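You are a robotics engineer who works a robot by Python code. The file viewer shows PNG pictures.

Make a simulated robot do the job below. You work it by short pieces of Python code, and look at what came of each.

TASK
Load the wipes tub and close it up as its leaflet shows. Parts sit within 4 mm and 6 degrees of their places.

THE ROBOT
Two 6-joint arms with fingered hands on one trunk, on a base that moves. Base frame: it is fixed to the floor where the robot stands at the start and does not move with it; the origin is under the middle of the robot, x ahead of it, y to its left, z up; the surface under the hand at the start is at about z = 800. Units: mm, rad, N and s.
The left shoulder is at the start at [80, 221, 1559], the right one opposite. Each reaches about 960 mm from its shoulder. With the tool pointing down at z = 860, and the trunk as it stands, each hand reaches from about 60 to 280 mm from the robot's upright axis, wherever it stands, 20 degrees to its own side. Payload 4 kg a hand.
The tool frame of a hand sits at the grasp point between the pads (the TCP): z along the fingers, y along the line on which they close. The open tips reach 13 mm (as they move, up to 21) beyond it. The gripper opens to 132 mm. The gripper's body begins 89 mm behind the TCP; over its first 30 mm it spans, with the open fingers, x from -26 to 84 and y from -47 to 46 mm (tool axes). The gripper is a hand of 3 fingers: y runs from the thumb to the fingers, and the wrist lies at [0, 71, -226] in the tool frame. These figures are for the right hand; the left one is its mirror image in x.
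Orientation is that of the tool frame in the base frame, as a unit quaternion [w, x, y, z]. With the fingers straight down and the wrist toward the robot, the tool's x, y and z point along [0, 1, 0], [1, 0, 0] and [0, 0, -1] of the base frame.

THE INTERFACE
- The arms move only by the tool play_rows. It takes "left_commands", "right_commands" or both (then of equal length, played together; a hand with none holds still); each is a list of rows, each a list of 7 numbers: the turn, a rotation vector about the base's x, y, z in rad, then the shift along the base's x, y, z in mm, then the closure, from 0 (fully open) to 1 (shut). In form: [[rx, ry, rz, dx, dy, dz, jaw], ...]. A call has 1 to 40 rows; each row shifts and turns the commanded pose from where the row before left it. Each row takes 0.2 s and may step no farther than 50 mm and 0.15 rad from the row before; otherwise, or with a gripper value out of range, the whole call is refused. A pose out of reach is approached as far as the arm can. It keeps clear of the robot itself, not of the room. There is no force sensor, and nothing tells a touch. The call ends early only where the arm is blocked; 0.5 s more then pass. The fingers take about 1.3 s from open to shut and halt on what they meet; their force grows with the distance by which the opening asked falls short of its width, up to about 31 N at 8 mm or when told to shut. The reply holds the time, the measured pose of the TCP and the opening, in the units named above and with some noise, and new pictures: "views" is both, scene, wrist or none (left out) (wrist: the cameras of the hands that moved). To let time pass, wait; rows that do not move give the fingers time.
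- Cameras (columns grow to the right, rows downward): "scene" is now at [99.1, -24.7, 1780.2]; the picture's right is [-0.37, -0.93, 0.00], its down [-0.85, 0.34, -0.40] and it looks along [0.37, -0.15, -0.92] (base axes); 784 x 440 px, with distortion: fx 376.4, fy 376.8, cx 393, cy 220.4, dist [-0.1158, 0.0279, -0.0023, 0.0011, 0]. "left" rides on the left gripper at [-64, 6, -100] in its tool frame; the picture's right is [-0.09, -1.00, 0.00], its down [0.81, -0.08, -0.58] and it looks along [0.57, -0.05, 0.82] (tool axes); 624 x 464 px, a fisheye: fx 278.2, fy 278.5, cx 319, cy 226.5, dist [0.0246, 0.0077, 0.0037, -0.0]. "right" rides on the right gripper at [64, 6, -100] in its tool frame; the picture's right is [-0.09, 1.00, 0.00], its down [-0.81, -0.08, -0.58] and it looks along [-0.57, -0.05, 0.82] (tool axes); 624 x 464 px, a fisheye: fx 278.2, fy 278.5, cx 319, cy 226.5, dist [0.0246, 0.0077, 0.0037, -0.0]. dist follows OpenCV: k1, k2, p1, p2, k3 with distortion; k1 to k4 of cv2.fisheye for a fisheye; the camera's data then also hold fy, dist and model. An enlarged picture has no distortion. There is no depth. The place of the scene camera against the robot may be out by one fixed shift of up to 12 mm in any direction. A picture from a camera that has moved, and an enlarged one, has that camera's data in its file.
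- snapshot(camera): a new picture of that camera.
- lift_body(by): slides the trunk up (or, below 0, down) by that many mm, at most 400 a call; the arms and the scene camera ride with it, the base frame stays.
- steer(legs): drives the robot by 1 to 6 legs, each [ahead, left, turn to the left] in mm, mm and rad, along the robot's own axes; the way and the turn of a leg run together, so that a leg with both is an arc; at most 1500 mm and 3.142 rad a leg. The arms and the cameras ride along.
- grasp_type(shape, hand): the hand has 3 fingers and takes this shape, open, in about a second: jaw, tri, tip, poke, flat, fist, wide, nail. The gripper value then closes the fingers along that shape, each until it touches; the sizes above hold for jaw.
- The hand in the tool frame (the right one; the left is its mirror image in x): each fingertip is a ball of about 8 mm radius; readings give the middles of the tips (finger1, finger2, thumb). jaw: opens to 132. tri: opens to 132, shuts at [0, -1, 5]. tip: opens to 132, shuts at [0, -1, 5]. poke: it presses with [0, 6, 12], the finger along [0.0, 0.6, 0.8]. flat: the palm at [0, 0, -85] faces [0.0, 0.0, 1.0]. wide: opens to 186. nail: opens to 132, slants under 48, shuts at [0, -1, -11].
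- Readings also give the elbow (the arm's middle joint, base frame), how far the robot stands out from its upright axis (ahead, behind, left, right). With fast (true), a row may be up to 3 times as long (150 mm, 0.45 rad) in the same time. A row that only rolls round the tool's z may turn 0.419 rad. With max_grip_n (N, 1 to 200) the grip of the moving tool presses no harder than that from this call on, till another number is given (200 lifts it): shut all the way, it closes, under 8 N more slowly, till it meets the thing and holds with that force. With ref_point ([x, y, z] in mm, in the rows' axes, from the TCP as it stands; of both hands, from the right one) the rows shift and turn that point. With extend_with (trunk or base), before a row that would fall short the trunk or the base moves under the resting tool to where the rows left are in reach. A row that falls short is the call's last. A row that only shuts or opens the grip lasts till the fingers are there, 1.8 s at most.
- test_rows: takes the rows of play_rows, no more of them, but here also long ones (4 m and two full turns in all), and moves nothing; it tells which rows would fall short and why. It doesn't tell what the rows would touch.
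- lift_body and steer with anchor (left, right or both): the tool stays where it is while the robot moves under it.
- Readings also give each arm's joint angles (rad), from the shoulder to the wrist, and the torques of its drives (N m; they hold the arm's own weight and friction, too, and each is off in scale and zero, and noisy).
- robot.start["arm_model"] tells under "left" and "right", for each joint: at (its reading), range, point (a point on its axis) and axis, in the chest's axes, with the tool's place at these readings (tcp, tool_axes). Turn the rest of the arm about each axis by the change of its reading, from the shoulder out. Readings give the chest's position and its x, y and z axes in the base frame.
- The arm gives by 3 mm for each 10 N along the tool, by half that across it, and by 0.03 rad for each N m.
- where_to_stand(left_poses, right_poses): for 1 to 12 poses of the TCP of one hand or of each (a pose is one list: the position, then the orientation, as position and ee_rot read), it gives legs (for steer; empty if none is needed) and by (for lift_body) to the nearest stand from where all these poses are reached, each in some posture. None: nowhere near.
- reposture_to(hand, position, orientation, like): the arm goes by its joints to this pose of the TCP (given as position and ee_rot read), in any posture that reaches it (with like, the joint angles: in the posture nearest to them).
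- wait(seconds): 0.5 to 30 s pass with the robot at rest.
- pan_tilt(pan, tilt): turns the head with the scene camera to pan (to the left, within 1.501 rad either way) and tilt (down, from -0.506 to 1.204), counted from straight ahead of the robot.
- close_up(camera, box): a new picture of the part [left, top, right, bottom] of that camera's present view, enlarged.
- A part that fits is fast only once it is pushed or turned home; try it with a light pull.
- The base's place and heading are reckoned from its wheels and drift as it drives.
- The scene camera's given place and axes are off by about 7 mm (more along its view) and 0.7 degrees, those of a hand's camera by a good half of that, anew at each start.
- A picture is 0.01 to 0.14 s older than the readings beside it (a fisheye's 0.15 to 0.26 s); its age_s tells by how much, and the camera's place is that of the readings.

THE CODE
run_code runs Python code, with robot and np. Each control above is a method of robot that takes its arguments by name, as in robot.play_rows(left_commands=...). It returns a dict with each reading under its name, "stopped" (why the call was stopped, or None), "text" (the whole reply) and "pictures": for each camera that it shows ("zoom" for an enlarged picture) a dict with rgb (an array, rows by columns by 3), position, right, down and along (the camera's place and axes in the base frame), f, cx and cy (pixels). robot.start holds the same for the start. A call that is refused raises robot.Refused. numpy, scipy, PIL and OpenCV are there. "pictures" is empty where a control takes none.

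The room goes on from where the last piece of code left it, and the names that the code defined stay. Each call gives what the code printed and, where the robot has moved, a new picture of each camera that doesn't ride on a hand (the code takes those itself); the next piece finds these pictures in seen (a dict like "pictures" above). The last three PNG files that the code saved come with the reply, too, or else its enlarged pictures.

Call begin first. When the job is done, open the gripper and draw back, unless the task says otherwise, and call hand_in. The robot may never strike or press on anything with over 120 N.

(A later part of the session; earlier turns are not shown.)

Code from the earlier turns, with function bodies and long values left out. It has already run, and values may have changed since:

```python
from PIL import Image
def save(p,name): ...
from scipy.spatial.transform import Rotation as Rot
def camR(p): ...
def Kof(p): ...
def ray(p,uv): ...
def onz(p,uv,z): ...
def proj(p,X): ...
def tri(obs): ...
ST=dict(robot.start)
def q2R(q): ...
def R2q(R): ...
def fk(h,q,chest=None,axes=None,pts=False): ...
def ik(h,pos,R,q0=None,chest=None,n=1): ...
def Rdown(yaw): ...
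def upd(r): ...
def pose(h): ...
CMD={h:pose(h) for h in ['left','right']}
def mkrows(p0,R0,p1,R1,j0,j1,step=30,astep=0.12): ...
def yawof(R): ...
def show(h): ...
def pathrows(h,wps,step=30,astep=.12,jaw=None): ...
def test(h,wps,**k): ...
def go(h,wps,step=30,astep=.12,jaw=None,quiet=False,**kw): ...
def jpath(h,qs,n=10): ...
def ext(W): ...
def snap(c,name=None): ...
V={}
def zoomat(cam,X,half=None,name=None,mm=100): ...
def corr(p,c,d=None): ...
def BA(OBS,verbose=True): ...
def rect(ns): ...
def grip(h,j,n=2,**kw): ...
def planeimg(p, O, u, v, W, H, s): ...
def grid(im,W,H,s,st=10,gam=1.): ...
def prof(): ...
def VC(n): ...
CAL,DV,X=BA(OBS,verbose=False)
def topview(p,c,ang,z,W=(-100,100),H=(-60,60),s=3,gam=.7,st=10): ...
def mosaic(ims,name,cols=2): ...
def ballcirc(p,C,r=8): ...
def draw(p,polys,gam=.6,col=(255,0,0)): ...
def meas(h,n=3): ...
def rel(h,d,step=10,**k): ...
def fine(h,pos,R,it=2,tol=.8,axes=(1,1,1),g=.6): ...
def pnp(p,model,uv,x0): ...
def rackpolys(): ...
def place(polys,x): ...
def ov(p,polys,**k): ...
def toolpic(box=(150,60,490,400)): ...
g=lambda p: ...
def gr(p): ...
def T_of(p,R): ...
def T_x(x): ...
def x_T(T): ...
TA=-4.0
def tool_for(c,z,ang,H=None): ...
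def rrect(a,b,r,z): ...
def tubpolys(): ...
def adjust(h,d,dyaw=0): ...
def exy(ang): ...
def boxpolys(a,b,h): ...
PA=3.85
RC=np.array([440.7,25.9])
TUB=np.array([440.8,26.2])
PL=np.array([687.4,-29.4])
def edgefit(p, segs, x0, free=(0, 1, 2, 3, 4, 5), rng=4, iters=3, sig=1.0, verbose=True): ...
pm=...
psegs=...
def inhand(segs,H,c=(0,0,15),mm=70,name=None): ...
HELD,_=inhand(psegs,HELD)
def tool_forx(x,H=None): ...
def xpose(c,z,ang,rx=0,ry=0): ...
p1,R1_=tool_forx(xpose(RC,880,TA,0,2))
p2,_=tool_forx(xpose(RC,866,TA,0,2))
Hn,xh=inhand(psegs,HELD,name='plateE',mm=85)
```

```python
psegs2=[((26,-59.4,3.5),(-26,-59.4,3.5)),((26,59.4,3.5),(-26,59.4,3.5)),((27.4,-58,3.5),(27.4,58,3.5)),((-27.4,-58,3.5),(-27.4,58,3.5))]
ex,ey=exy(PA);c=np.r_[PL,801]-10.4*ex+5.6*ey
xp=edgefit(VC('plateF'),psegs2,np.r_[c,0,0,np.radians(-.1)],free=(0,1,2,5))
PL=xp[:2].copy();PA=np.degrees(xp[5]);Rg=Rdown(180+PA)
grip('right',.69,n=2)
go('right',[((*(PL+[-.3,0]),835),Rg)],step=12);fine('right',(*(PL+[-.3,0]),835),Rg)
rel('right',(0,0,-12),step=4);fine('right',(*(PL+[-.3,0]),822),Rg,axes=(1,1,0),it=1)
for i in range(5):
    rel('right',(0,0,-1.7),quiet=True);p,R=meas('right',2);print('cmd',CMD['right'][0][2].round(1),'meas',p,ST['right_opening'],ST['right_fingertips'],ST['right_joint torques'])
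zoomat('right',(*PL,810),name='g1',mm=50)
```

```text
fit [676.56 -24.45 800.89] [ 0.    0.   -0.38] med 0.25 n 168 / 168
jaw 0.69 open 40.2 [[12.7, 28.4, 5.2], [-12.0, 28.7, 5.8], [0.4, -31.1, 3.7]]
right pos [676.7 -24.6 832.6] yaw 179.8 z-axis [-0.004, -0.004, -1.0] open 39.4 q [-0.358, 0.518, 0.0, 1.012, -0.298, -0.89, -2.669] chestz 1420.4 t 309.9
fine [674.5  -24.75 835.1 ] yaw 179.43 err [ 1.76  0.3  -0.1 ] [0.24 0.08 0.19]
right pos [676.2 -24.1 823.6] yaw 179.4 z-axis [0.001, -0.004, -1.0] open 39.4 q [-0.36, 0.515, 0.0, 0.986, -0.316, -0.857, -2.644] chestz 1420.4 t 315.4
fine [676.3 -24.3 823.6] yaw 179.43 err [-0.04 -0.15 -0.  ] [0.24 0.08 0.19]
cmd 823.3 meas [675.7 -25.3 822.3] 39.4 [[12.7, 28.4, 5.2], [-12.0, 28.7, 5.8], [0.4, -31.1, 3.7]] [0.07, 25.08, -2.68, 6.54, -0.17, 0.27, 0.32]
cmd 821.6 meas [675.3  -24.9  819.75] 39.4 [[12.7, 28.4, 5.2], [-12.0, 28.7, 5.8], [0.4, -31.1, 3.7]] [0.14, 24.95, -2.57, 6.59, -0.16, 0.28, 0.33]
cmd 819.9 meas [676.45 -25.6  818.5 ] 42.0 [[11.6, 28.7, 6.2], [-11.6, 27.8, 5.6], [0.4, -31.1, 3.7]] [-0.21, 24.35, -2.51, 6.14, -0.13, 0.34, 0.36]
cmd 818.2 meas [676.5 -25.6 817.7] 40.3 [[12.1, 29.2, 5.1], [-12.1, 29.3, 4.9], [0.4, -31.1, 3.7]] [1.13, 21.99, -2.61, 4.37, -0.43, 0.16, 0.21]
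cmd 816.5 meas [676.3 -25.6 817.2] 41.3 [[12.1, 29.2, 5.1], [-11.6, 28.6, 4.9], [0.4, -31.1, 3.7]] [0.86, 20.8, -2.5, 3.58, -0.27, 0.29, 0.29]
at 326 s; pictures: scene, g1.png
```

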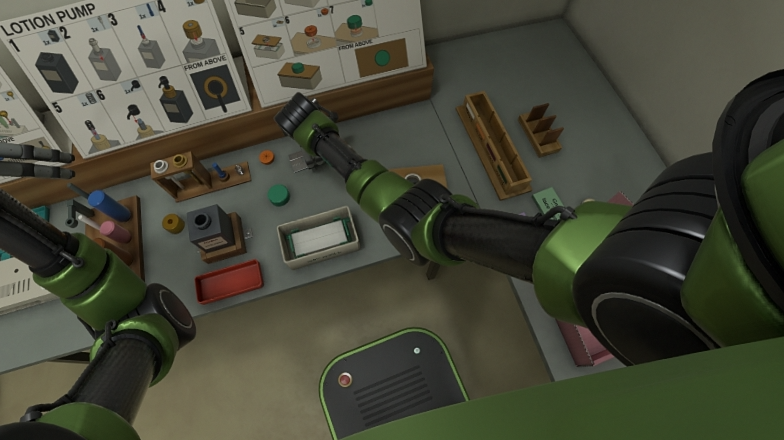

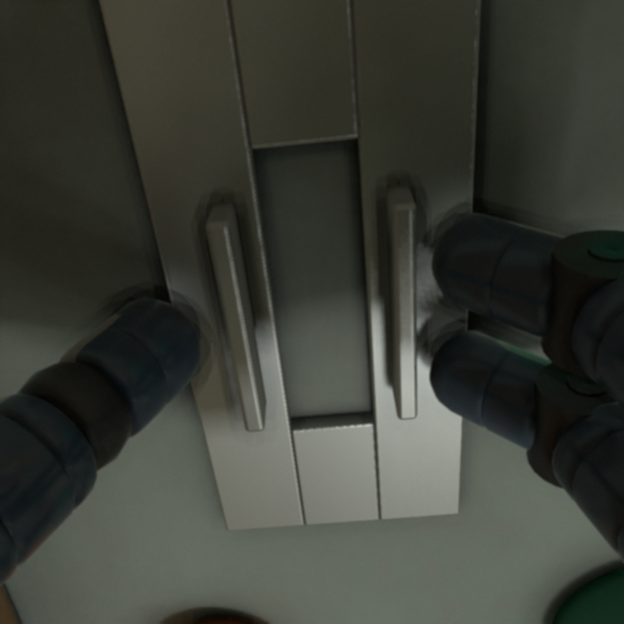

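```python
pc,Rc=CMD['right']
go('right',[(pc+[0,0.6,-1.0],Rot.from_rotvec([0,np.radians(3),0]).as_matrix()@Rc)],astep=.02);meas('right',2);print(CMD['right'][0],ST['right_fingertips'],ST['right_joint torques']);show('right')
grip('right',.9,n=4,max_grip_n=12);upd(robot.wait(seconds=1));show('right');print(ST['right_fingertips'],ST['right_joint torques'])
zoomat('right',(*PL,810),name='g1',mm=50)
rel('right',(0,0,8),step=2);upd(robot.wait(seconds=1))
H0=np.linalg.inv(T_of(*V['g1']['tool']))@T_x(xp)
H1,_=inhand(psegs,H0,name='g2')
```

```text
right pos [675.6 -24.8 816.7] yaw 179.7 z-axis [-0.055, 0.002, -0.998] open 40.3 q [-0.349, 0.572, 0.0, 0.883, -0.278, -0.859, -2.665] chestz 1420.1 t 326.8
[675.33 -23.74 815.51] [[11.6, 28.1, 4.5], [-11.6, 28.6, 4.9], [0.4, -29.8, 3.8]] [-0.8, 20.66, -2.52, 3.77, 0.18, 0.14, 0.47]
right pos [675.6 -24.8 816.6] yaw 179.5 z-axis [-0.054, 0.0, -0.999] open 40.3 q [-0.351, 0.572, 0.0, 0.881, -0.281, -0.859, -2.663] chestz 1420.1 t 327.8
jaw 0.9 open 34.1 [[12.4, 23.4, 5.2], [-11.7, 24.5, 5.1], [-0.1, -24.8, 3.7]]
right pos [675.8 -24.5 816.6] yaw 179.6 z-axis [-0.051, 0.003, -0.999] open 34.2 q [-0.351, 0.571, 0.0, 0.887, -0.283, -0.857, -2.663] chestz 1420.1 t 329.9
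[[12.4, 23.4, 5.2], [-11.7, 24.5, 5.1], [-0.1, -24.8, 3.7]] [-0.21, 20.92, -2.57, 3.2, 0.16, -0.03, 0.4]
right pos [675.9 -25.5 821.3] yaw 179.4 z-axis [-0.052, 0.002, -0.999] open 34.2 q [-0.351, 0.56, 0.0, 0.916, -0.276, -0.88, -2.67] chestz 1418.4 t 331.0
in hand [ 4.74  6.37 31.82] [ -0.28 -28.83  -1.33] world [668.13 -29.94 790.14] [28.94  0.21 -0.69] 34.2 [[12.4, 23.4, 5.2], [-11.7, 24.5, 5.1], [-0.1, -24.8, 3.7]]
at 332 s; pictures: scene, g1.png, g2.png
```

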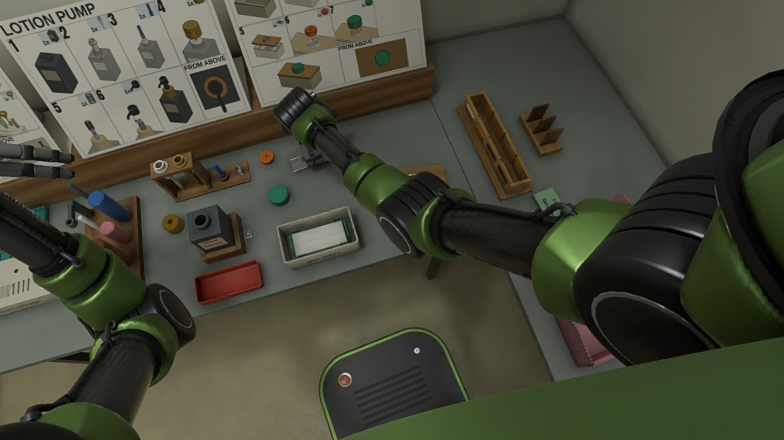

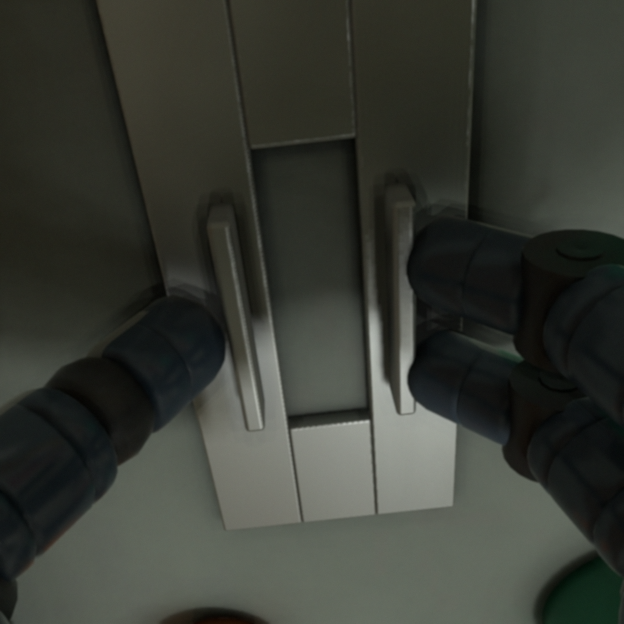

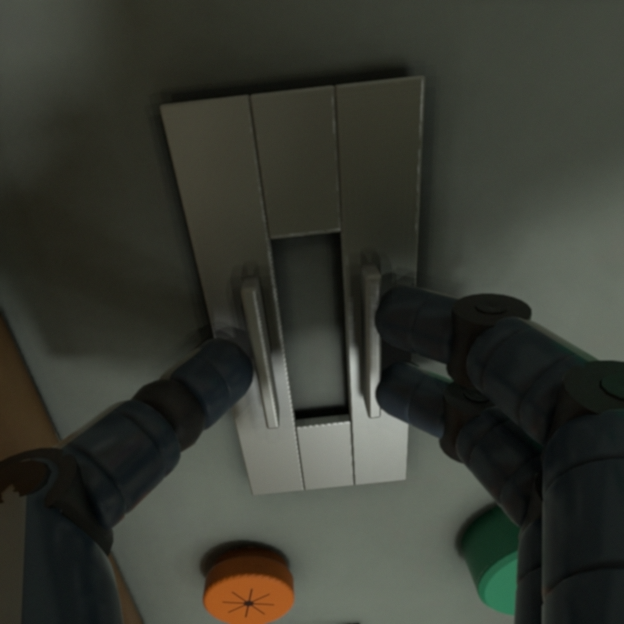

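```python
x1=pnp(VC('g2'),pm,[(161,106),(425,76),(406,479),(254,494),(272,239),(340,232),(350,420),(298,426)],xp+[0,0,4,0,0,0])
x1=edgefit(VC('g2'),psegs,x1);H1=np.linalg.inv(T_of(*V['g2']['tool']))@T_x(x1);print(H1)
A=toolpic((130,20,510,400))
for i in range(3):
    rows=[[0,0,0,0,0,12,.9],[0,0,0,0,0,0,.9],[0,0,0,0,0,-12,.9],[0,0,0,0,0,0,.9],[0,0,0,-18,0,0,.9],[0,0,0,18,0,0,.9]]*2
    upd(robot.play_rows(right_commands=rows));upd(robot.wait(seconds=2));inhand(psegs,H1)
B=toolpic((130,20,510,400))
mosaic([draw(B,[]),np.dstack([g(A),g(B),g(B)])],'m1.png')
```

```text
pnp [674.55 -25.27 805.58] [-0.04  0.43 -0.5 ] rms 0.66
fit [674.87 -25.72 806.56] [-0.47  0.22 -0.57] med 0.24 n 109 / 109
[[-0.   -1.   -0.01  0.4 ]
 [-1.   -0.    0.05  0.54]
 [-0.05  0.01 -1.   15.08]
 [ 0.    0.    0.    1.  ]]
in hand [ 1.89  0.6  14.73] [-0.36 -0.11  0.1 ] world [674.83 -25.94 806.62] [-0.43  0.5  -0.58] 34.0 [[12.4, 23.4, 5.2], [-11.7, 24.5, 5.1], [-0.1, -24.8, 3.7]]
in hand [ 0.83 -0.13 15.11] [-0.62 -0.15 -0.  ] world [674.36 -25.58 806.1 ] [-0.39  0.76 -0.56] 34.0 [[12.4, 23.4, 5.2], [-11.7, 24.5, 5.1], [-0.1, -24.8, 3.7]]
in hand [ 0.04  0.42 16.31] [-9.82 -0.09  0.27] world [674.65 -23.78 806.54] [-0.42  9.96 -0.76] 34.0 [[12.4, 23.4, 5.2], [-11.7, 24.5, 5.1], [-0.1, -24.8, 3.7]]
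at 347 s; pictures: scene, m1.png
```

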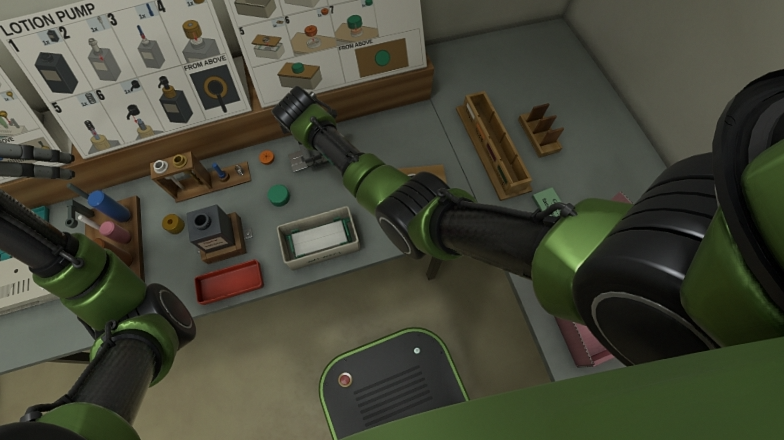

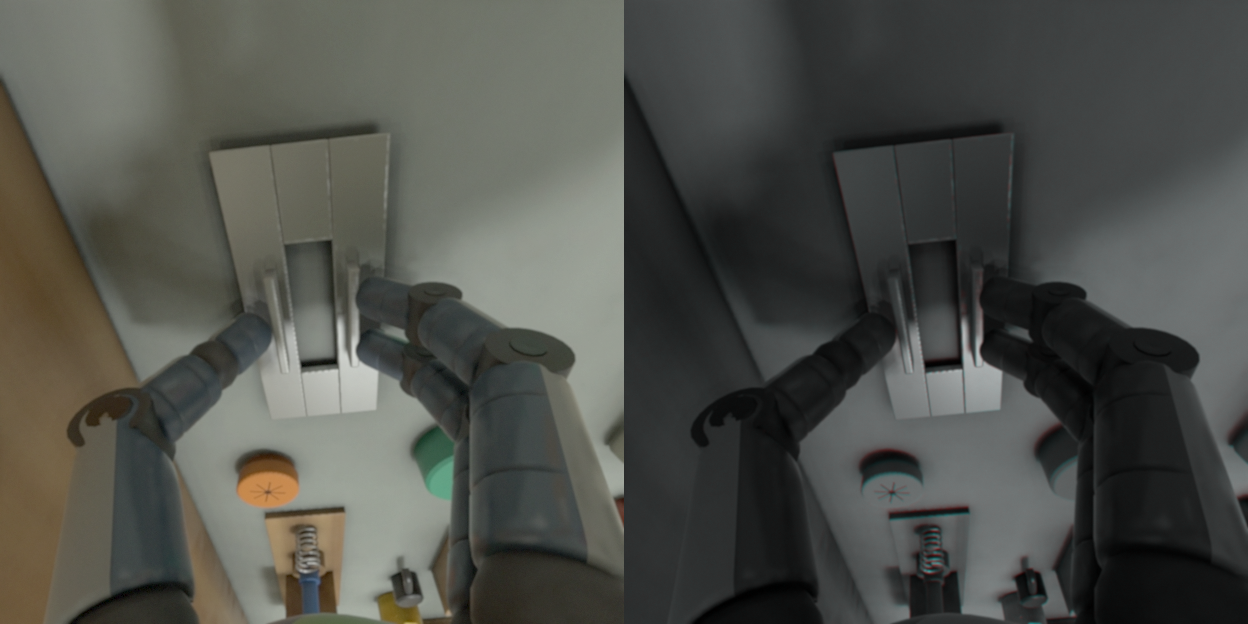

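```python
def Tcam(p): return T_of(np.array(p['position'],float),camR(p))
Ms=[np.linalg.inv(T_of(*p['tool']))@Tcam(p) for n,p in V.items() if p.get('tool') is not None and p.get('cam')=='right']
MOUNT=T_of(np.mean([m[:3,3] for m in Ms],0),Rot.from_matrix([m[:3,:3] for m in Ms]).mean().as_matrix());print(MOUNT,np.std([m[:3,3] for m in Ms],0))
def Ttool(p): return Tcam(p)@np.linalg.inv(MOUNT)
def inhand(segs,H,c=(0,0,15),mm=70,name=None,free=(0,1,2,3,4,5)):
    t,R=pose('right');z=zoomat('right',t+R@np.array(c,float),mm=mm,name=name);Tt=Ttool(z);x=edgefit(corr(z,CAL),segs,x_T(Tt@H),verbose=False,free=free)
    Hn=np.linalg.inv(Tt)@T_x(x);print('in hand',Hn[:3,3],np.degrees(Rot.from_matrix(Hn[:3,:3]@H[:3,:3].T).as_rotvec()),'world',x[:3],np.degrees(x[3:]),ST['right_opening']);return Hn,x
H1=np.linalg.inv(Ttool(V['g2']))@T_x(x1)
HELD,_=inhand(psegs,H1)
p1,R1_=tool_for(RC,872,TA,H1);print(p1,yawof(R1_),R1_[:,2])
rel('right',(0,0,6),step=3)
go('right',[((550,-25,CMD['right'][0][2]),R1_)],step=10);inhand(psegs,H1)
assert ST['right_opening']>33
go('right',[((550,-25,p1[2]),None)],step=6);inhand(psegs,H1,name='g1')
```

```text
[[ -0.09  -0.81  -0.57  63.62]
 [  1.    -0.08  -0.05   4.87]
 [  0.    -0.57   0.82 -99.56]
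 [  0.     0.     0.     1.  ]] [1.14 0.73 0.85]
in hand [ 1.65  0.37 15.88] [-0.67 -0.14  0.19] world [674.1  -25.72 805.24] [-0.35  0.81 -0.75] 34.0
[441.95  27.33 887.66] 176.0730566499578 [-0.05  0.01 -1.  ]
right pos [676.  -22.9 828. ] yaw 179.4 z-axis [-0.051, 0.003, -0.999] open 34.0 q [-0.351, 0.559, 0.0, 0.939, -0.272, -0.899, -2.677] chestz 1420.4 t 347.9
right pos [551.2 -26.8 828.8] yaw 176.2 z-axis [-0.045, 0.007, -0.999] open 34.0 q [-0.449, 0.194, 0.0, 1.487, -0.339, -1.112, -2.562] chestz 1419.3 t 351.0
in hand [ 1.62  0.35 15.92] [-0.79 -0.21  0.26] world [550.3  -26.9  812.26] [-0.12  0.54 -4.19] 34.0
right pos [551.1 -26.3 885.5] yaw 176.0 z-axis [-0.048, 0.007, -0.999] open 34.0 q [-0.45, 0.204, 0.0, 1.641, -0.318, -1.271, -2.618] chestz 1419.2 t 353.5
in hand [ 1.56  0.33 16.  ] [-0.19 -0.26  0.39] world [549.98 -27.4  870.14] [-0.13 -0.04 -4.35] 34.0
at 354 s; pictures: scene, g1.png
```

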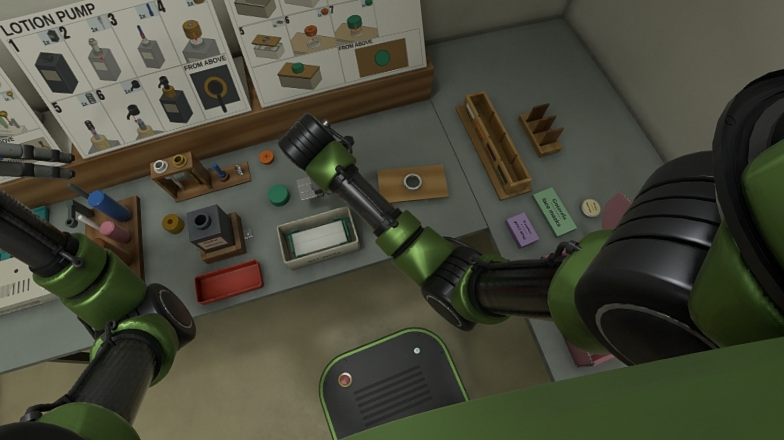

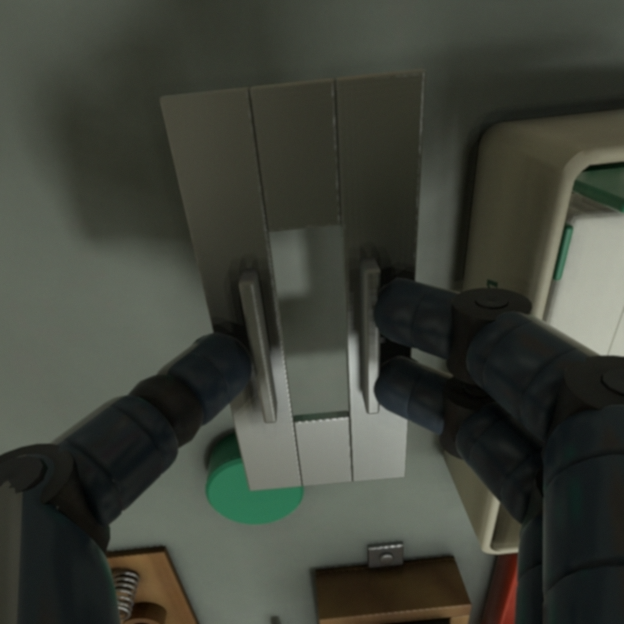

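```python
HELD,_=inhand(psegs,H1)
p1,R1_=tool_for(RC,872,TA);go('right',[(p1,R1_)],step=10)
assert ST['right_opening']>33
rel('right',(0,0,-7),step=3);meas('right',1);Hn,xh=inhand(psegs,HELD)
def servo(xh,c,ang,dz=0):
    d=np.r_[np.array(c)-xh[:2],dz];da=ang-np.degrees(xh[5]);print('corr',d,da)
    assert np.abs(d[:2]).max()<6 and abs(da)<3
    pc,Rc=CMD['right'];go('right',[(pc+d,Rot.from_rotvec([0,0,np.radians(da)]).as_matrix()@Rc)],step=3,quiet=True);meas('right',1)
servo(xh,RC,TA,853.5-xh[2])
Hn,xh=inhand(psegs,HELD,name='plateE',mm=85)
mosaic([topview(VC('plateE'),RC,TA,zz,W=(-95,95),H=(-50,50),s=6,st=5) for zz in (xh[2]+3.5,849.5)],'m2.png',cols=1)
```

```text
in hand [ 1.55  0.35 16.08] [-0.23 -0.32  0.36] world [549.96 -27.4  870.06] [-0.06 -0.   -4.32] 34.0
right pos [443.3  27.5 887.2] yaw 176.0 z-axis [-0.048, 0.007, -0.999] open 34.0 q [-0.693, 0.044, 0.0, 1.841, -0.436, -1.395, -2.41] chestz 1419.2 t 356.8
right pos [443.2  26.6 879.4] yaw 176.0 z-axis [-0.048, 0.007, -0.999] open 34.0 q [-0.693, 0.04, 0.0, 1.826, -0.438, -1.377, -2.403] chestz 1419.2 t 357.8
in hand [ 1.49  0.4  16.12] [-0.71 -0.36  0.09] world [441.79  25.49 863.14] [ 0.42  0.71 -4.41] 34.0
corr [-1.09  0.41 -9.64] 0.4058932947256322
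in hand [ 1.87  0.35 15.49] [-0.9  -0.15 -0.  ] world [440.9   24.28 854.83] [ 0.1   0.93 -3.78] 34.0
at 360 s; pictures: scene, plateE.png, m2.png
```

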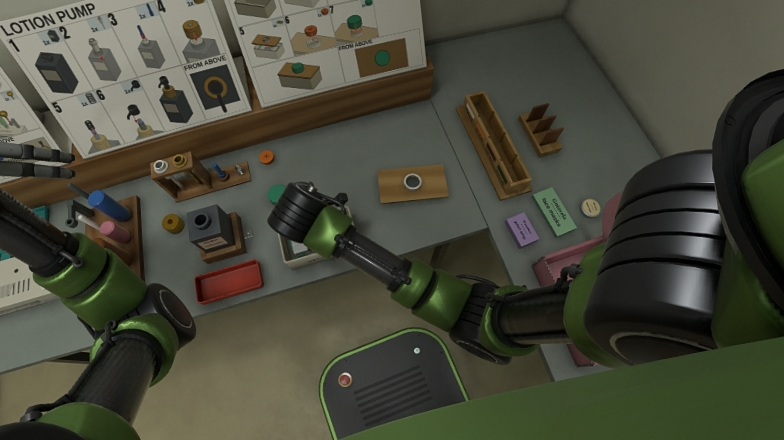

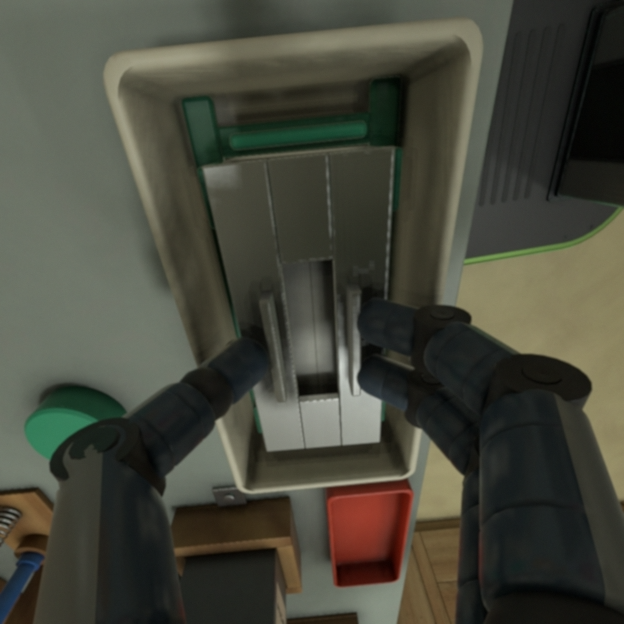

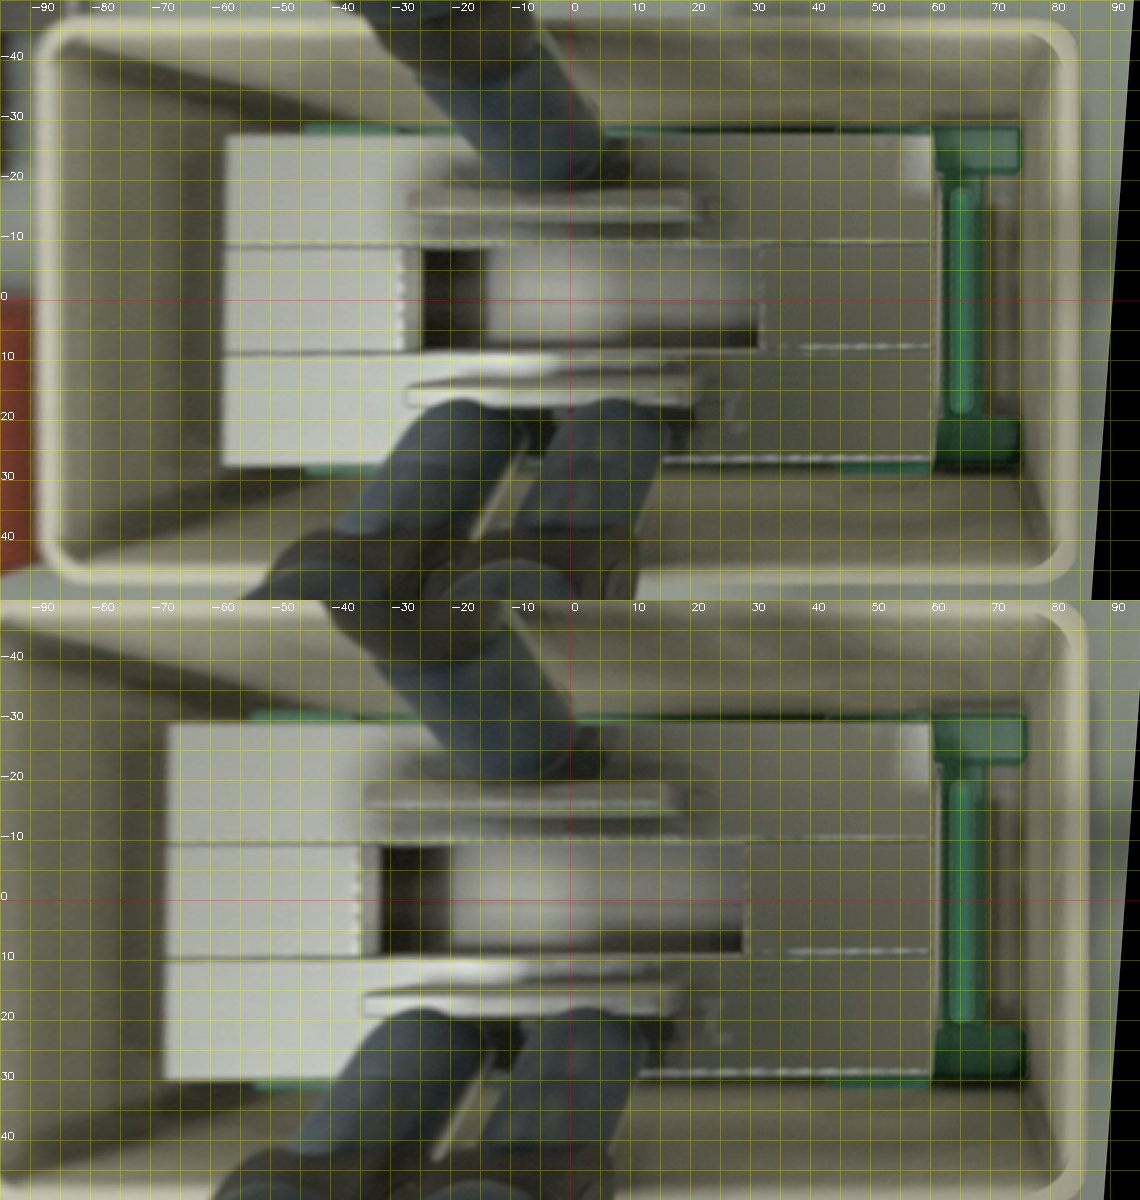

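```python
show('right');print(ST['right_joint torques'])
for dz in (-6,-3,-2):
    rel('right',(0,0,dz),step=2,quiet=True);p,R=meas('right',2);print('cmd',CMD['right'][0].round(1),'meas',p,ST['right_opening'],ST['right_joint torques'])
Hn,xh=inhand(psegs,HELD,name='plateE',mm=75)
mosaic([topview(VC('plateE'),RC,TA,zz,W=(-95,95),H=(-50,50),s=6,st=5) for zz in (xh[2]+3.5,861.5)],'m2.png',cols=1)
```

```text
right pos [442.3  26.1 870.4] yaw 176.7 z-axis [-0.047, 0.006, -0.999] open 34.0 q [-0.693, 0.031, 0.0, 1.808, -0.436, -1.349, -2.4] chestz 1419.2 t 360.0
[0.03, 15.01, -2.55, 7.55, -0.4, 0.25, 0.34]
cmd [440.8  27.7 865.4] meas [440.55  27.4  864.7 ] 34.1 [-0.07, 15.03, -2.62, 7.02, -0.33, 0.26, 0.33]
cmd [440.8  27.7 862.4] meas [441.6  25.  864.5] 34.4 [-0.39, 11.84, -2.63, 4.08, 0.1, 0.11, 0.38]
cmd [440.8  27.7 860.4] meas [441.9  25.1 864.3] 34.8 [-0.56, 10.13, -2.62, 2.12, 0.43, 0.08, 0.46]
in hand [ 2.25  1.03 17.3 ] [-0.   -2.76 -0.42] world [440.32  24.55 846.73] [ 2.95 -0.27 -3.48] 34.8
at 365 s; pictures: scene, plateE.png, m2.png
```

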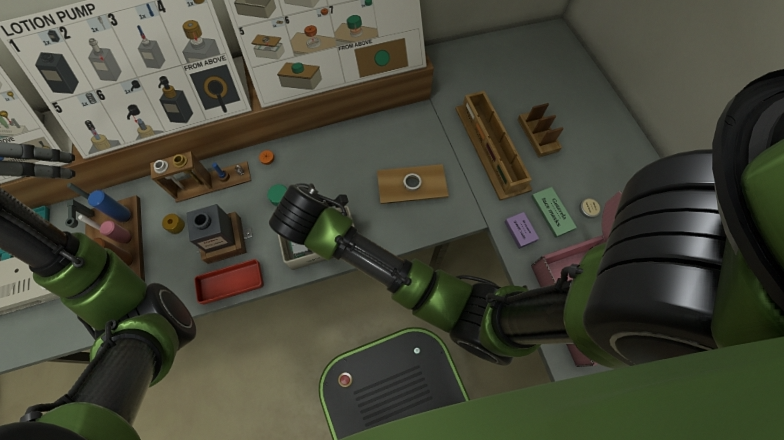

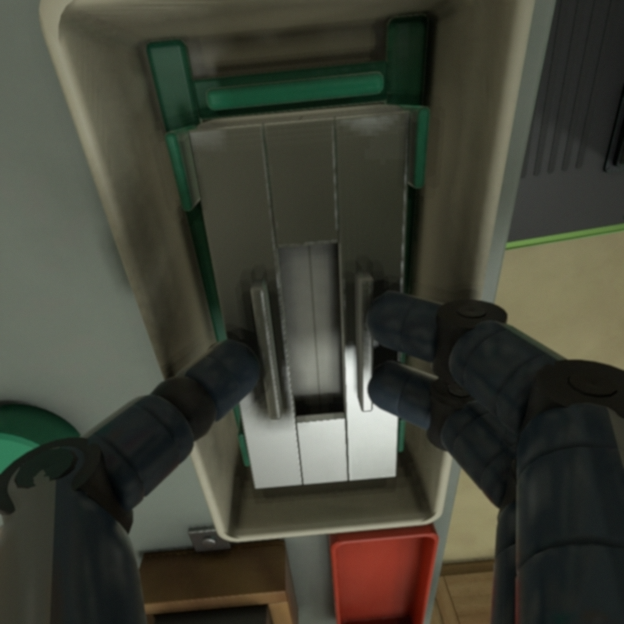

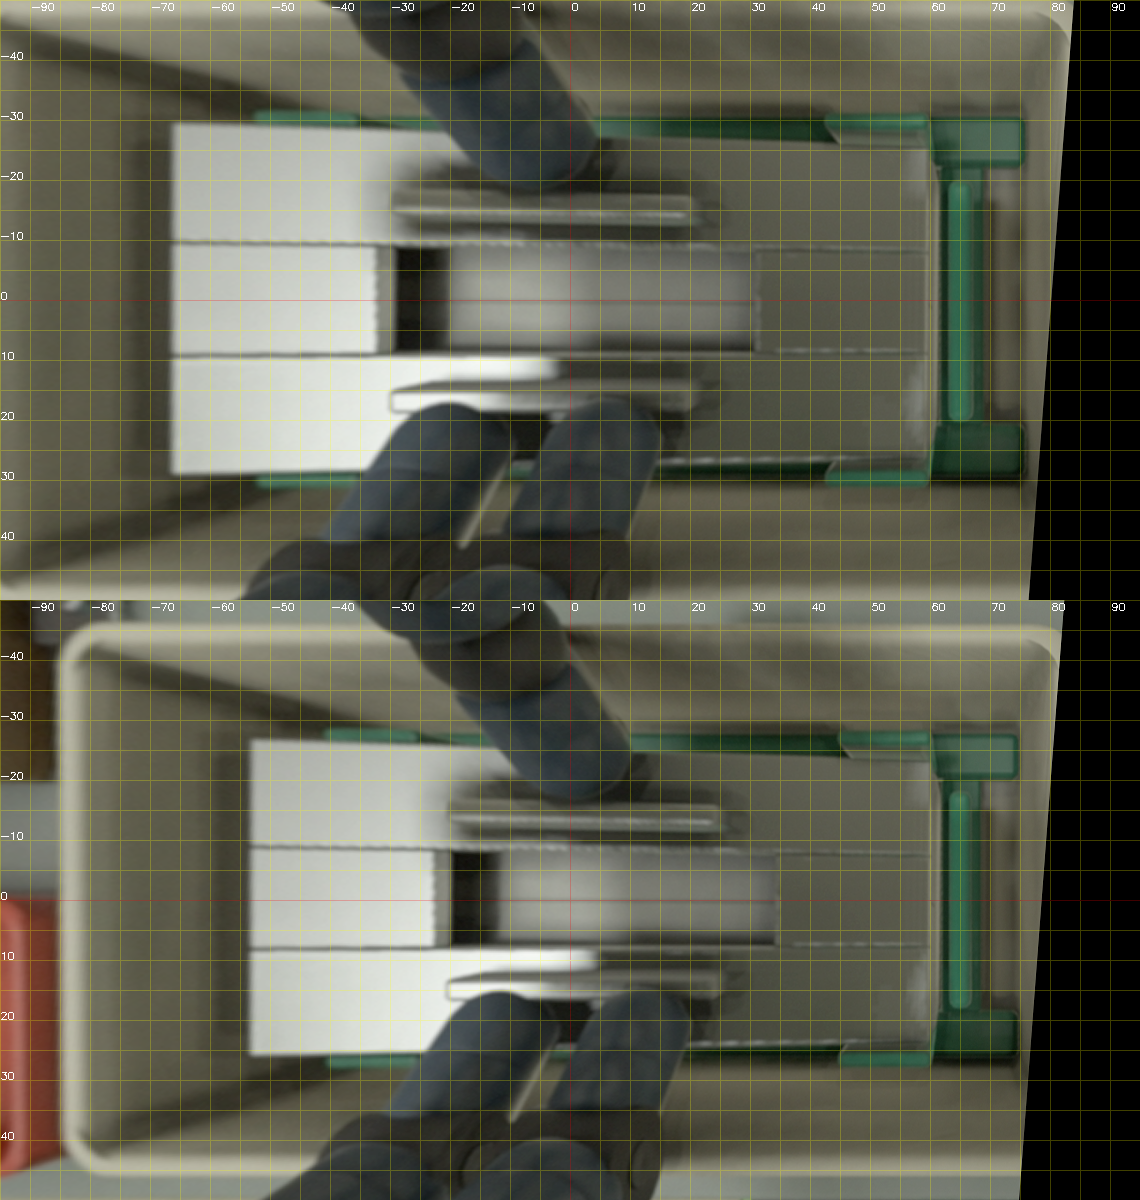

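```python
def jac(h,q):
    p0,R0_=fk(h,q);J=[]
    for i in [0,1,3,4,5,6]:
        dq=np.array(q,float);dq[i]+=1e-4;p,R=fk(h,dq);J.append(np.r_[(p-p0)/1e-4/1000,Rot.from_matrix(R@R0_.T).as_rotvec()/1e-4])
    return np.array(J).T
def wrench(t1,t0,h='right'):
    d=(np.array(t1)-np.array(t0))[[0,1,3,4,5,6]];return -np.linalg.solve(jac(h,ST[h+'_joint angles']).T,d)
print(wrench([-0.56,10.13,-2.62,2.12,0.43,0.08,0.46],[-0.07,15.03,-2.62,7.02,-0.33,0.26,0.33]),wrench([-0.39,11.84,-2.63,4.08,0.1,0.11,0.38],[0,15.0,-2.62,7.3,-0.36,0.26,0.33]))
print(ST['right_fingertips'])
t,R=pose('right')
zoomat('right',t+R@[0,-36,0],name='g1',mm=25);zoomat('right',t+R@[0,38,0],name='g2',mm=30)
```

```text
[-0.85 -1.77 13.58 -0.03  0.03 -0.05] [-0.56 -1.39  8.79  0.09  0.   -0.02]
[[12.0, 25.6, 4.6], [-12.6, 24.0, 3.8], [0.1, -24.9, 3.5]]
at 365 s; pictures: g1.png, g2.png
```

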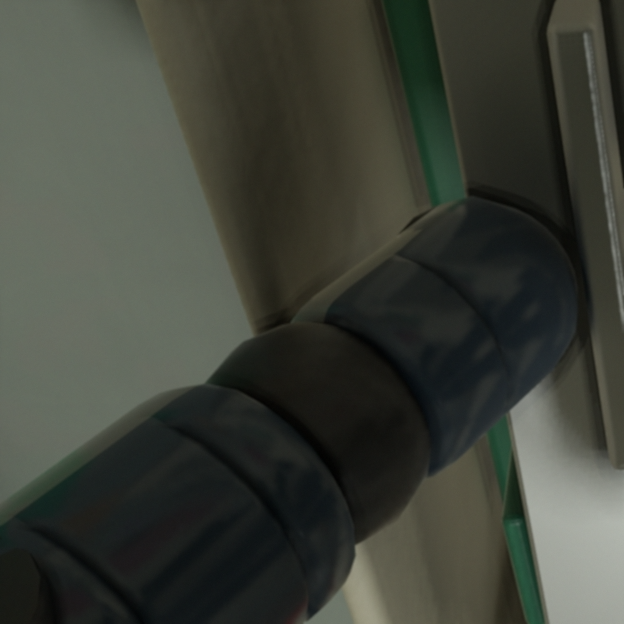

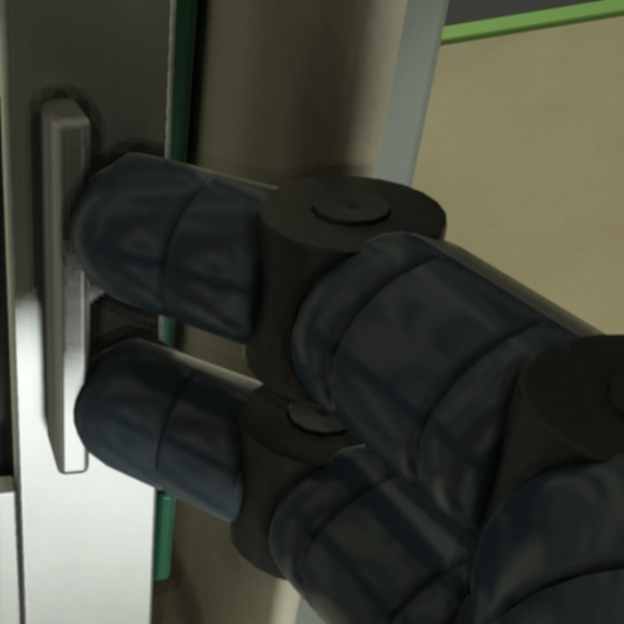

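```python
rel('right',(0,0,2),step=2,quiet=True);p,R=meas('right',2);print('cmd',CMD['right'][0].round(1),'meas',p,ST['right_opening'],ST['right_joint torques'])
def lookL(cam,tgt,yaw):
    # left tool pose that puts its camera at cam, roughly looking at tgt
    d=np.array(tgt,float)-cam;d/=np.linalg.norm(d);el=np.degrees(np.arccos(-d[2]))
    R=Rdown(yaw);R=Rot.from_rotvec(R[:,1]*np.radians(el-35)).as_matrix()@R
    return np.array(cam,float)-R@[-64,6,-100],R
for cam in [(430,270,1020),(430,250,1010)]:
    pl,Rl=lookL(cam,(441,26,855),170);print(pl,Rl[:,2],Rl@[.57,-.05,.82],ik('left',pl,Rl,n=5))
q,e=ik('left',pl,Rl,q0=[.1,0,0,2,.3,-1.4,-2.9])
print(q,e);W=jpath('left',[q]);ext(W);test('left',W)
print([x.round(0) for x in fk('left',q,pts=True)]);print([x.round(0) for x in fk('right',ST['right_joint angles'],pts=True)])
```

```text
cmd [440.8  27.7 862.4] meas [441.9  25.1 864.4] 34.8 [-0.33, 11.91, -2.61, 3.99, 0.18, 0.14, 0.41]
[419.32 174.87 949.51] [-0.06 -0.35 -0.93] [-0.09 -0.82 -0.56] [array([ 0.16, -0.19,  0.  ,  2.22, -2.65,  1.42, -0.12])]
[419.45 155.62 938.5 ] [-0.06 -0.34 -0.94] [-0.09 -0.82 -0.57] [array([ 0.08, -0.21,  0.  ,  2.2 , -2.7 ,  1.36, -0.08])]
[-0.05 -0.21  0.    2.23  0.27 -1.35 -3.  ] 43.32063151400016
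[ 544.91  324.38 1141.88] -130 [ 0.28 -0.12 -0.95] [[496.0, 260.0, 1122.0], [602.0, 387.0, 1137.0]]
[ 524.4   256.99 1067.69] -150 [ 0.15 -0.19 -0.97] [[455.0, 214.0, 1052.0], [599.0, 296.0, 1058.0]]
[ 484.03  190.4  1000.93] -168 [ 0.04 -0.25 -0.97] [[404.0, 171.0, 989.0], [567.0, 204.0, 987.0]]
[425.51 130.12 944.7 ] 176 [-0.06 -0.32 -0.95] [[343.0, 132.0, 935.0], [509.0, 120.0, 929.0]]
every row is in reach
left fingertips at the last pose, as now bent (base frame): [[351.0, 144.0, 937.0], [350.0, 121.0, 945.0], [499.0, 122.0, 937.0]]
[array([  77.,  221., 1523.]), array([  77.,  221., 1420.]), array([  54.,  222., 1309.]), array([  38.,  223., 1045.]), array([ 153.,  217., 1059.]), array([ 361.,  206., 1162.]), array([ 403.,  186., 1110.])]
[array([  77., -220., 1523.]), array([  77., -220., 1420.]), array([  79., -219., 1307.]), array([ 115., -190., 1046.]), array([ 204., -116., 1036.]), array([ 377.,   28., 1094.]), array([ 420.,   26., 1038.])]
at 366 s; pictures: scene
```

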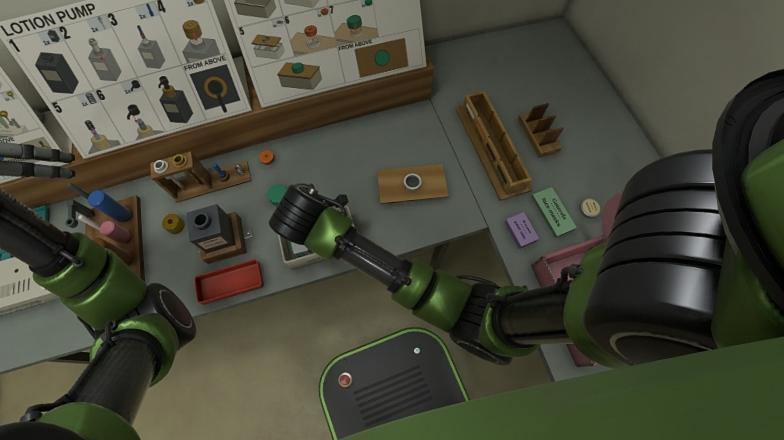

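```python
pl,Rl=lookL((440,310,1050),(441,26,855),195);q,e=ik('left',pl,Rl,q0=[.1,0,0,2,.3,-1.4,-2.7]);print(pl,q,e)
W=jpath('left',[q]);ext(W);test('left',W)
print([x.round(0) for x in fk('left',q,pts=True)])
if e<1:
    go('left',W,step=35,astep=.12);QL_VIEW=q;upd(robot.wait(seconds=.5))
    zoomat('left',(441,40,855),name='g1',mm=65)
    zoomat('left',(441,85,850),name='g2',mm=35)
```

```text
[470.38 219.79 978.79] [ 0.18 -0.11  0.    2.23  0.22 -1.38 -2.89] 3.565379377890771e-13
[ 544.49  353.4  1153.31] -124 [ 0.32 -0.11 -0.94] [[502.0, 285.0, 1133.0], [596.0, 421.0, 1149.0]]
[ 532.73  312.86 1088.83] -140 [ 0.23 -0.18 -0.96] [[473.0, 258.0, 1071.0], [600.0, 365.0, 1081.0]]
[ 510.11  267.89 1029.38] -154 [ 0.15 -0.25 -0.96] [[439.0, 228.0, 1015.0], [587.0, 302.0, 1019.0]]
[477.06 221.01 977.5 ] -165 [ 0.09 -0.34 -0.94] [[399.0, 195.0, 965.0], [559.0, 238.0, 965.0]]
every row is in reach
left fingertips at the last pose, as now bent (base frame): [[402.0, 210.0, 967.0], [408.0, 188.0, 975.0], [549.0, 238.0, 973.0]]
[array([  77.,  221., 1523.]), array([  77.,  221., 1420.]), array([  65.,  219., 1308.]), array([  76.,  221., 1043.]), array([ 187.,  241., 1068.]), array([ 382.,  278., 1190.]), array([ 430.,  271., 1140.])]
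left pos [476.1 221.4 976.6] yaw -165.0 z-axis [0.094, -0.336, -0.937] open 131.6 q [0.185, -0.105, 0.0, 2.225, 0.222, -1.377, -2.892] chestz 1419.4 t 369.4
at 370 s; pictures: scene, g1.png, g2.png
```

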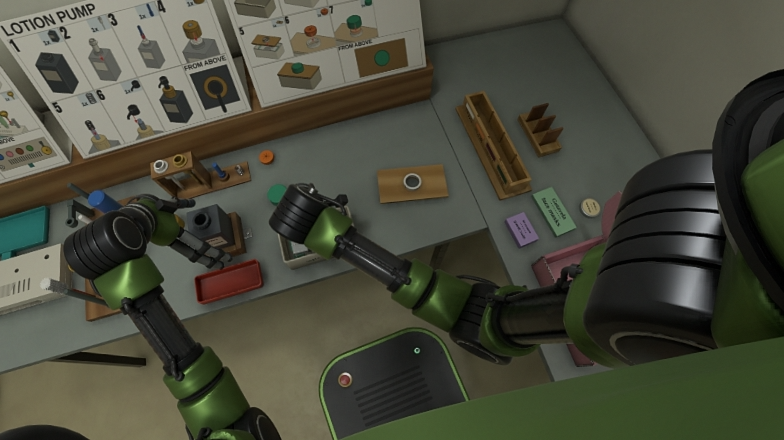

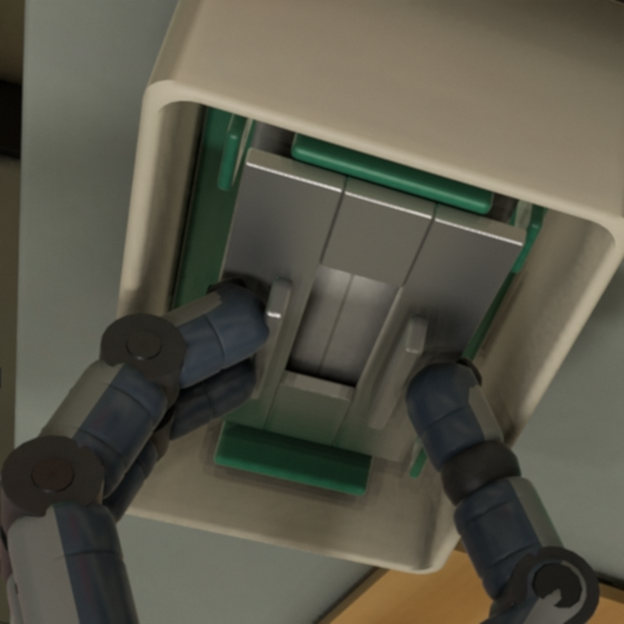

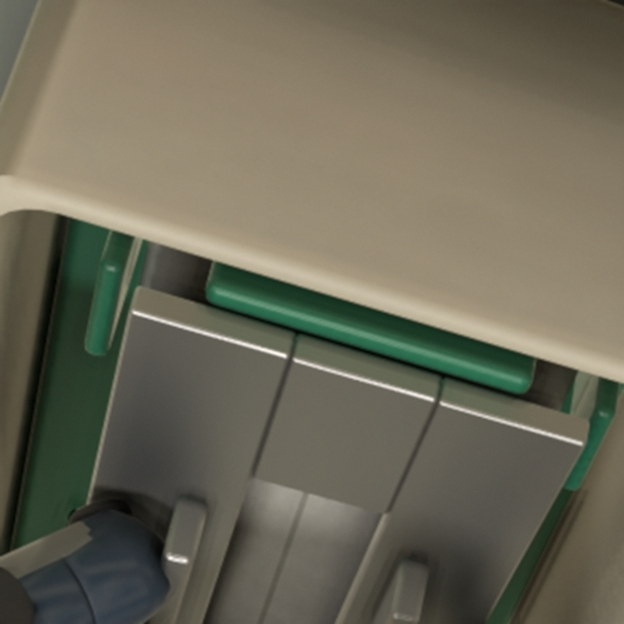

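```python
rel('right',(0,0,5),step=2,quiet=True);p,R=meas('right',2);print('cmd',CMD['right'][0].round(1),'meas',p,ST['right_opening'],ST['right_joint torques'])
zoomat('left',(441,85,850),name='g2',mm=35)
rel('right',(0,-2.5,0),step=1.3,quiet=True);p,R=meas('right',2);print('cmd',CMD['right'][0].round(1),'meas',p,ST['right_opening'],ST['right_joint torques'])
zoomat('left',(441,85,850),name='g1',mm=35)
z=zoomat('right',(441,26,848),name='plateE',mm=75)
mosaic([V['g2']['rgb'],V['g1']['rgb']],'m1.png')
mosaic([topview(VC('plateE'),RC,TA,850.5,W=(-95,95),H=(-50,50),s=6,st=5)],'m2.png',cols=1)
```

```text
cmd [440.8  27.7 867.4] meas [441.7  25.7 866.2] 34.5 [0.18, 15.14, -2.53, 7.45, -0.4, 0.26, 0.32]
cmd [440.8  25.2 867.4] meas [442.4  24.8 865.6] 34.4 [0.02, 15.39, -2.54, 7.41, -0.38, 0.24, 0.32]
at 374 s; pictures: scene, plateE.png, m1.png, m2.png
```

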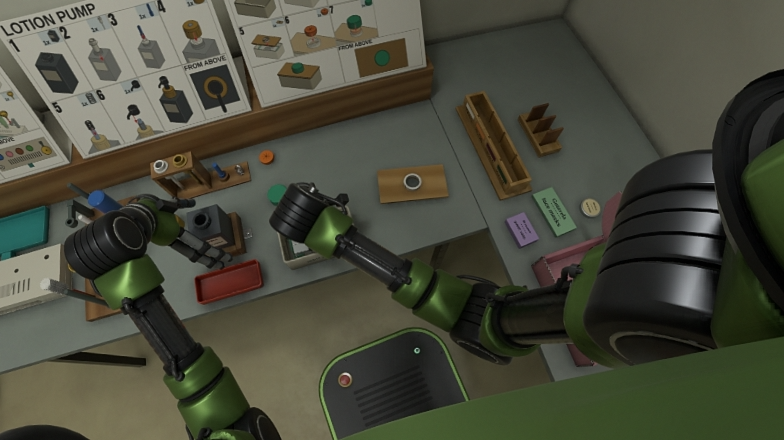

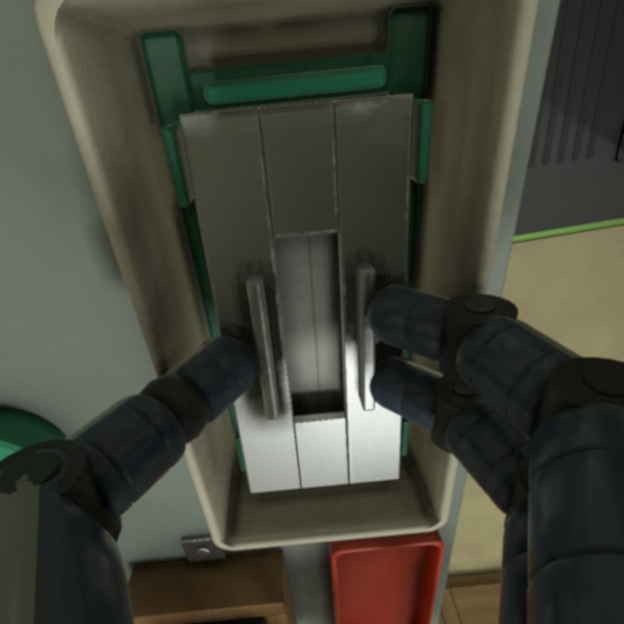

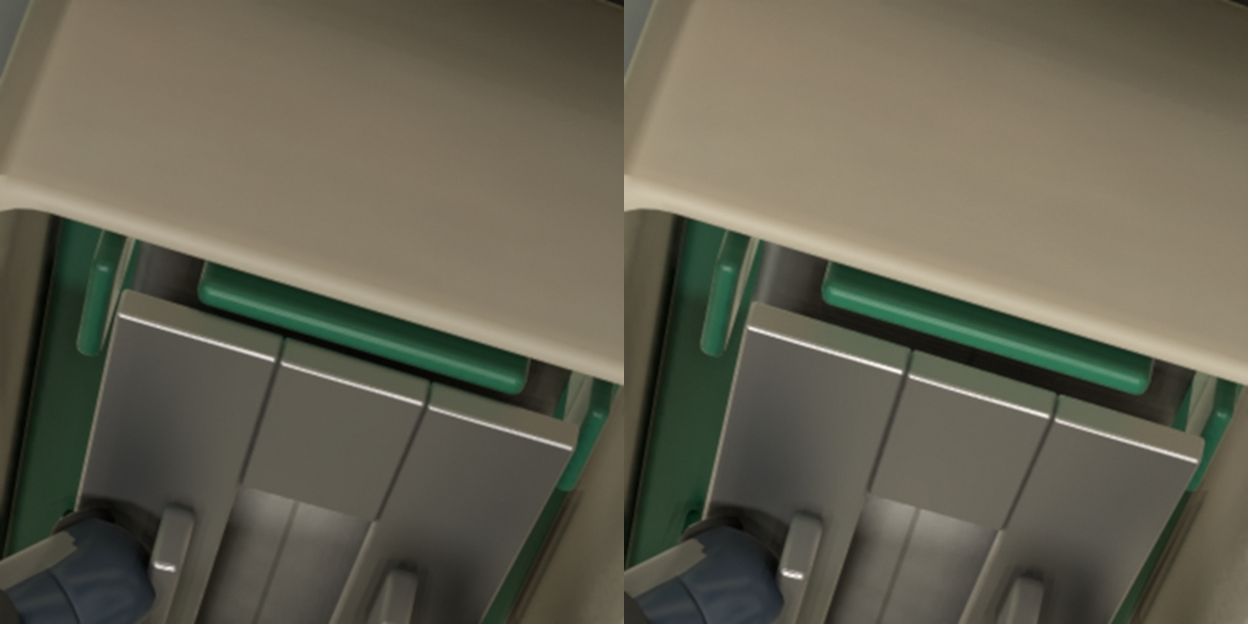

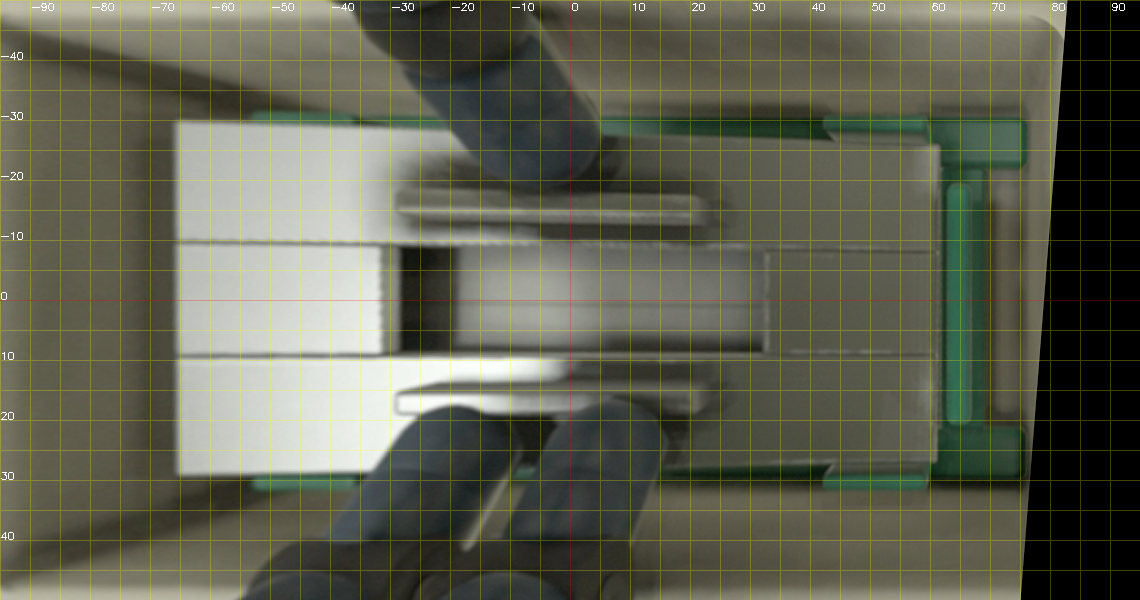

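```python
T0=list(ST['right_joint torques']);ims=[]
for i in range(4):
    rel('right',(-.2,0,-2),quiet=True);p,R=meas('right',2);w=wrench(ST['right_joint torques'],T0);print('cmd',CMD['right'][0].round(1),'meas',p,ST['right_opening'],w)
    ims.append(zoomat('left',(441,40,855),mm=58)['rgb'])
    if w[2]>5: break
mosaic(ims,'m1.png')
z=zoomat('right',(441,26,848),name='plateE',mm=75)
```

```text
cmd [440.6  25.2 865.4] meas [441.4   24.   864.15] 34.4 [ 0.51  0.42 -0.36 -0.1   0.11 -0.02]
cmd [440.4  25.2 863.4] meas [441.85  24.3  861.4 ] 34.4 [ 0.43  0.81  0.49 -0.19  0.12 -0.05]
cmd [440.2  25.2 861.4] meas [441.05  23.85 860.95] 34.5 [ 0.28  1.19  1.16 -0.25  0.05 -0.06]
cmd [440.   25.2 859.4] meas [440.3  23.8 861.7] 31.2 [ 0.36  0.66  5.71 -0.21  0.19 -0.07]
at 380 s; pictures: scene, m1.png, plateE.png
```

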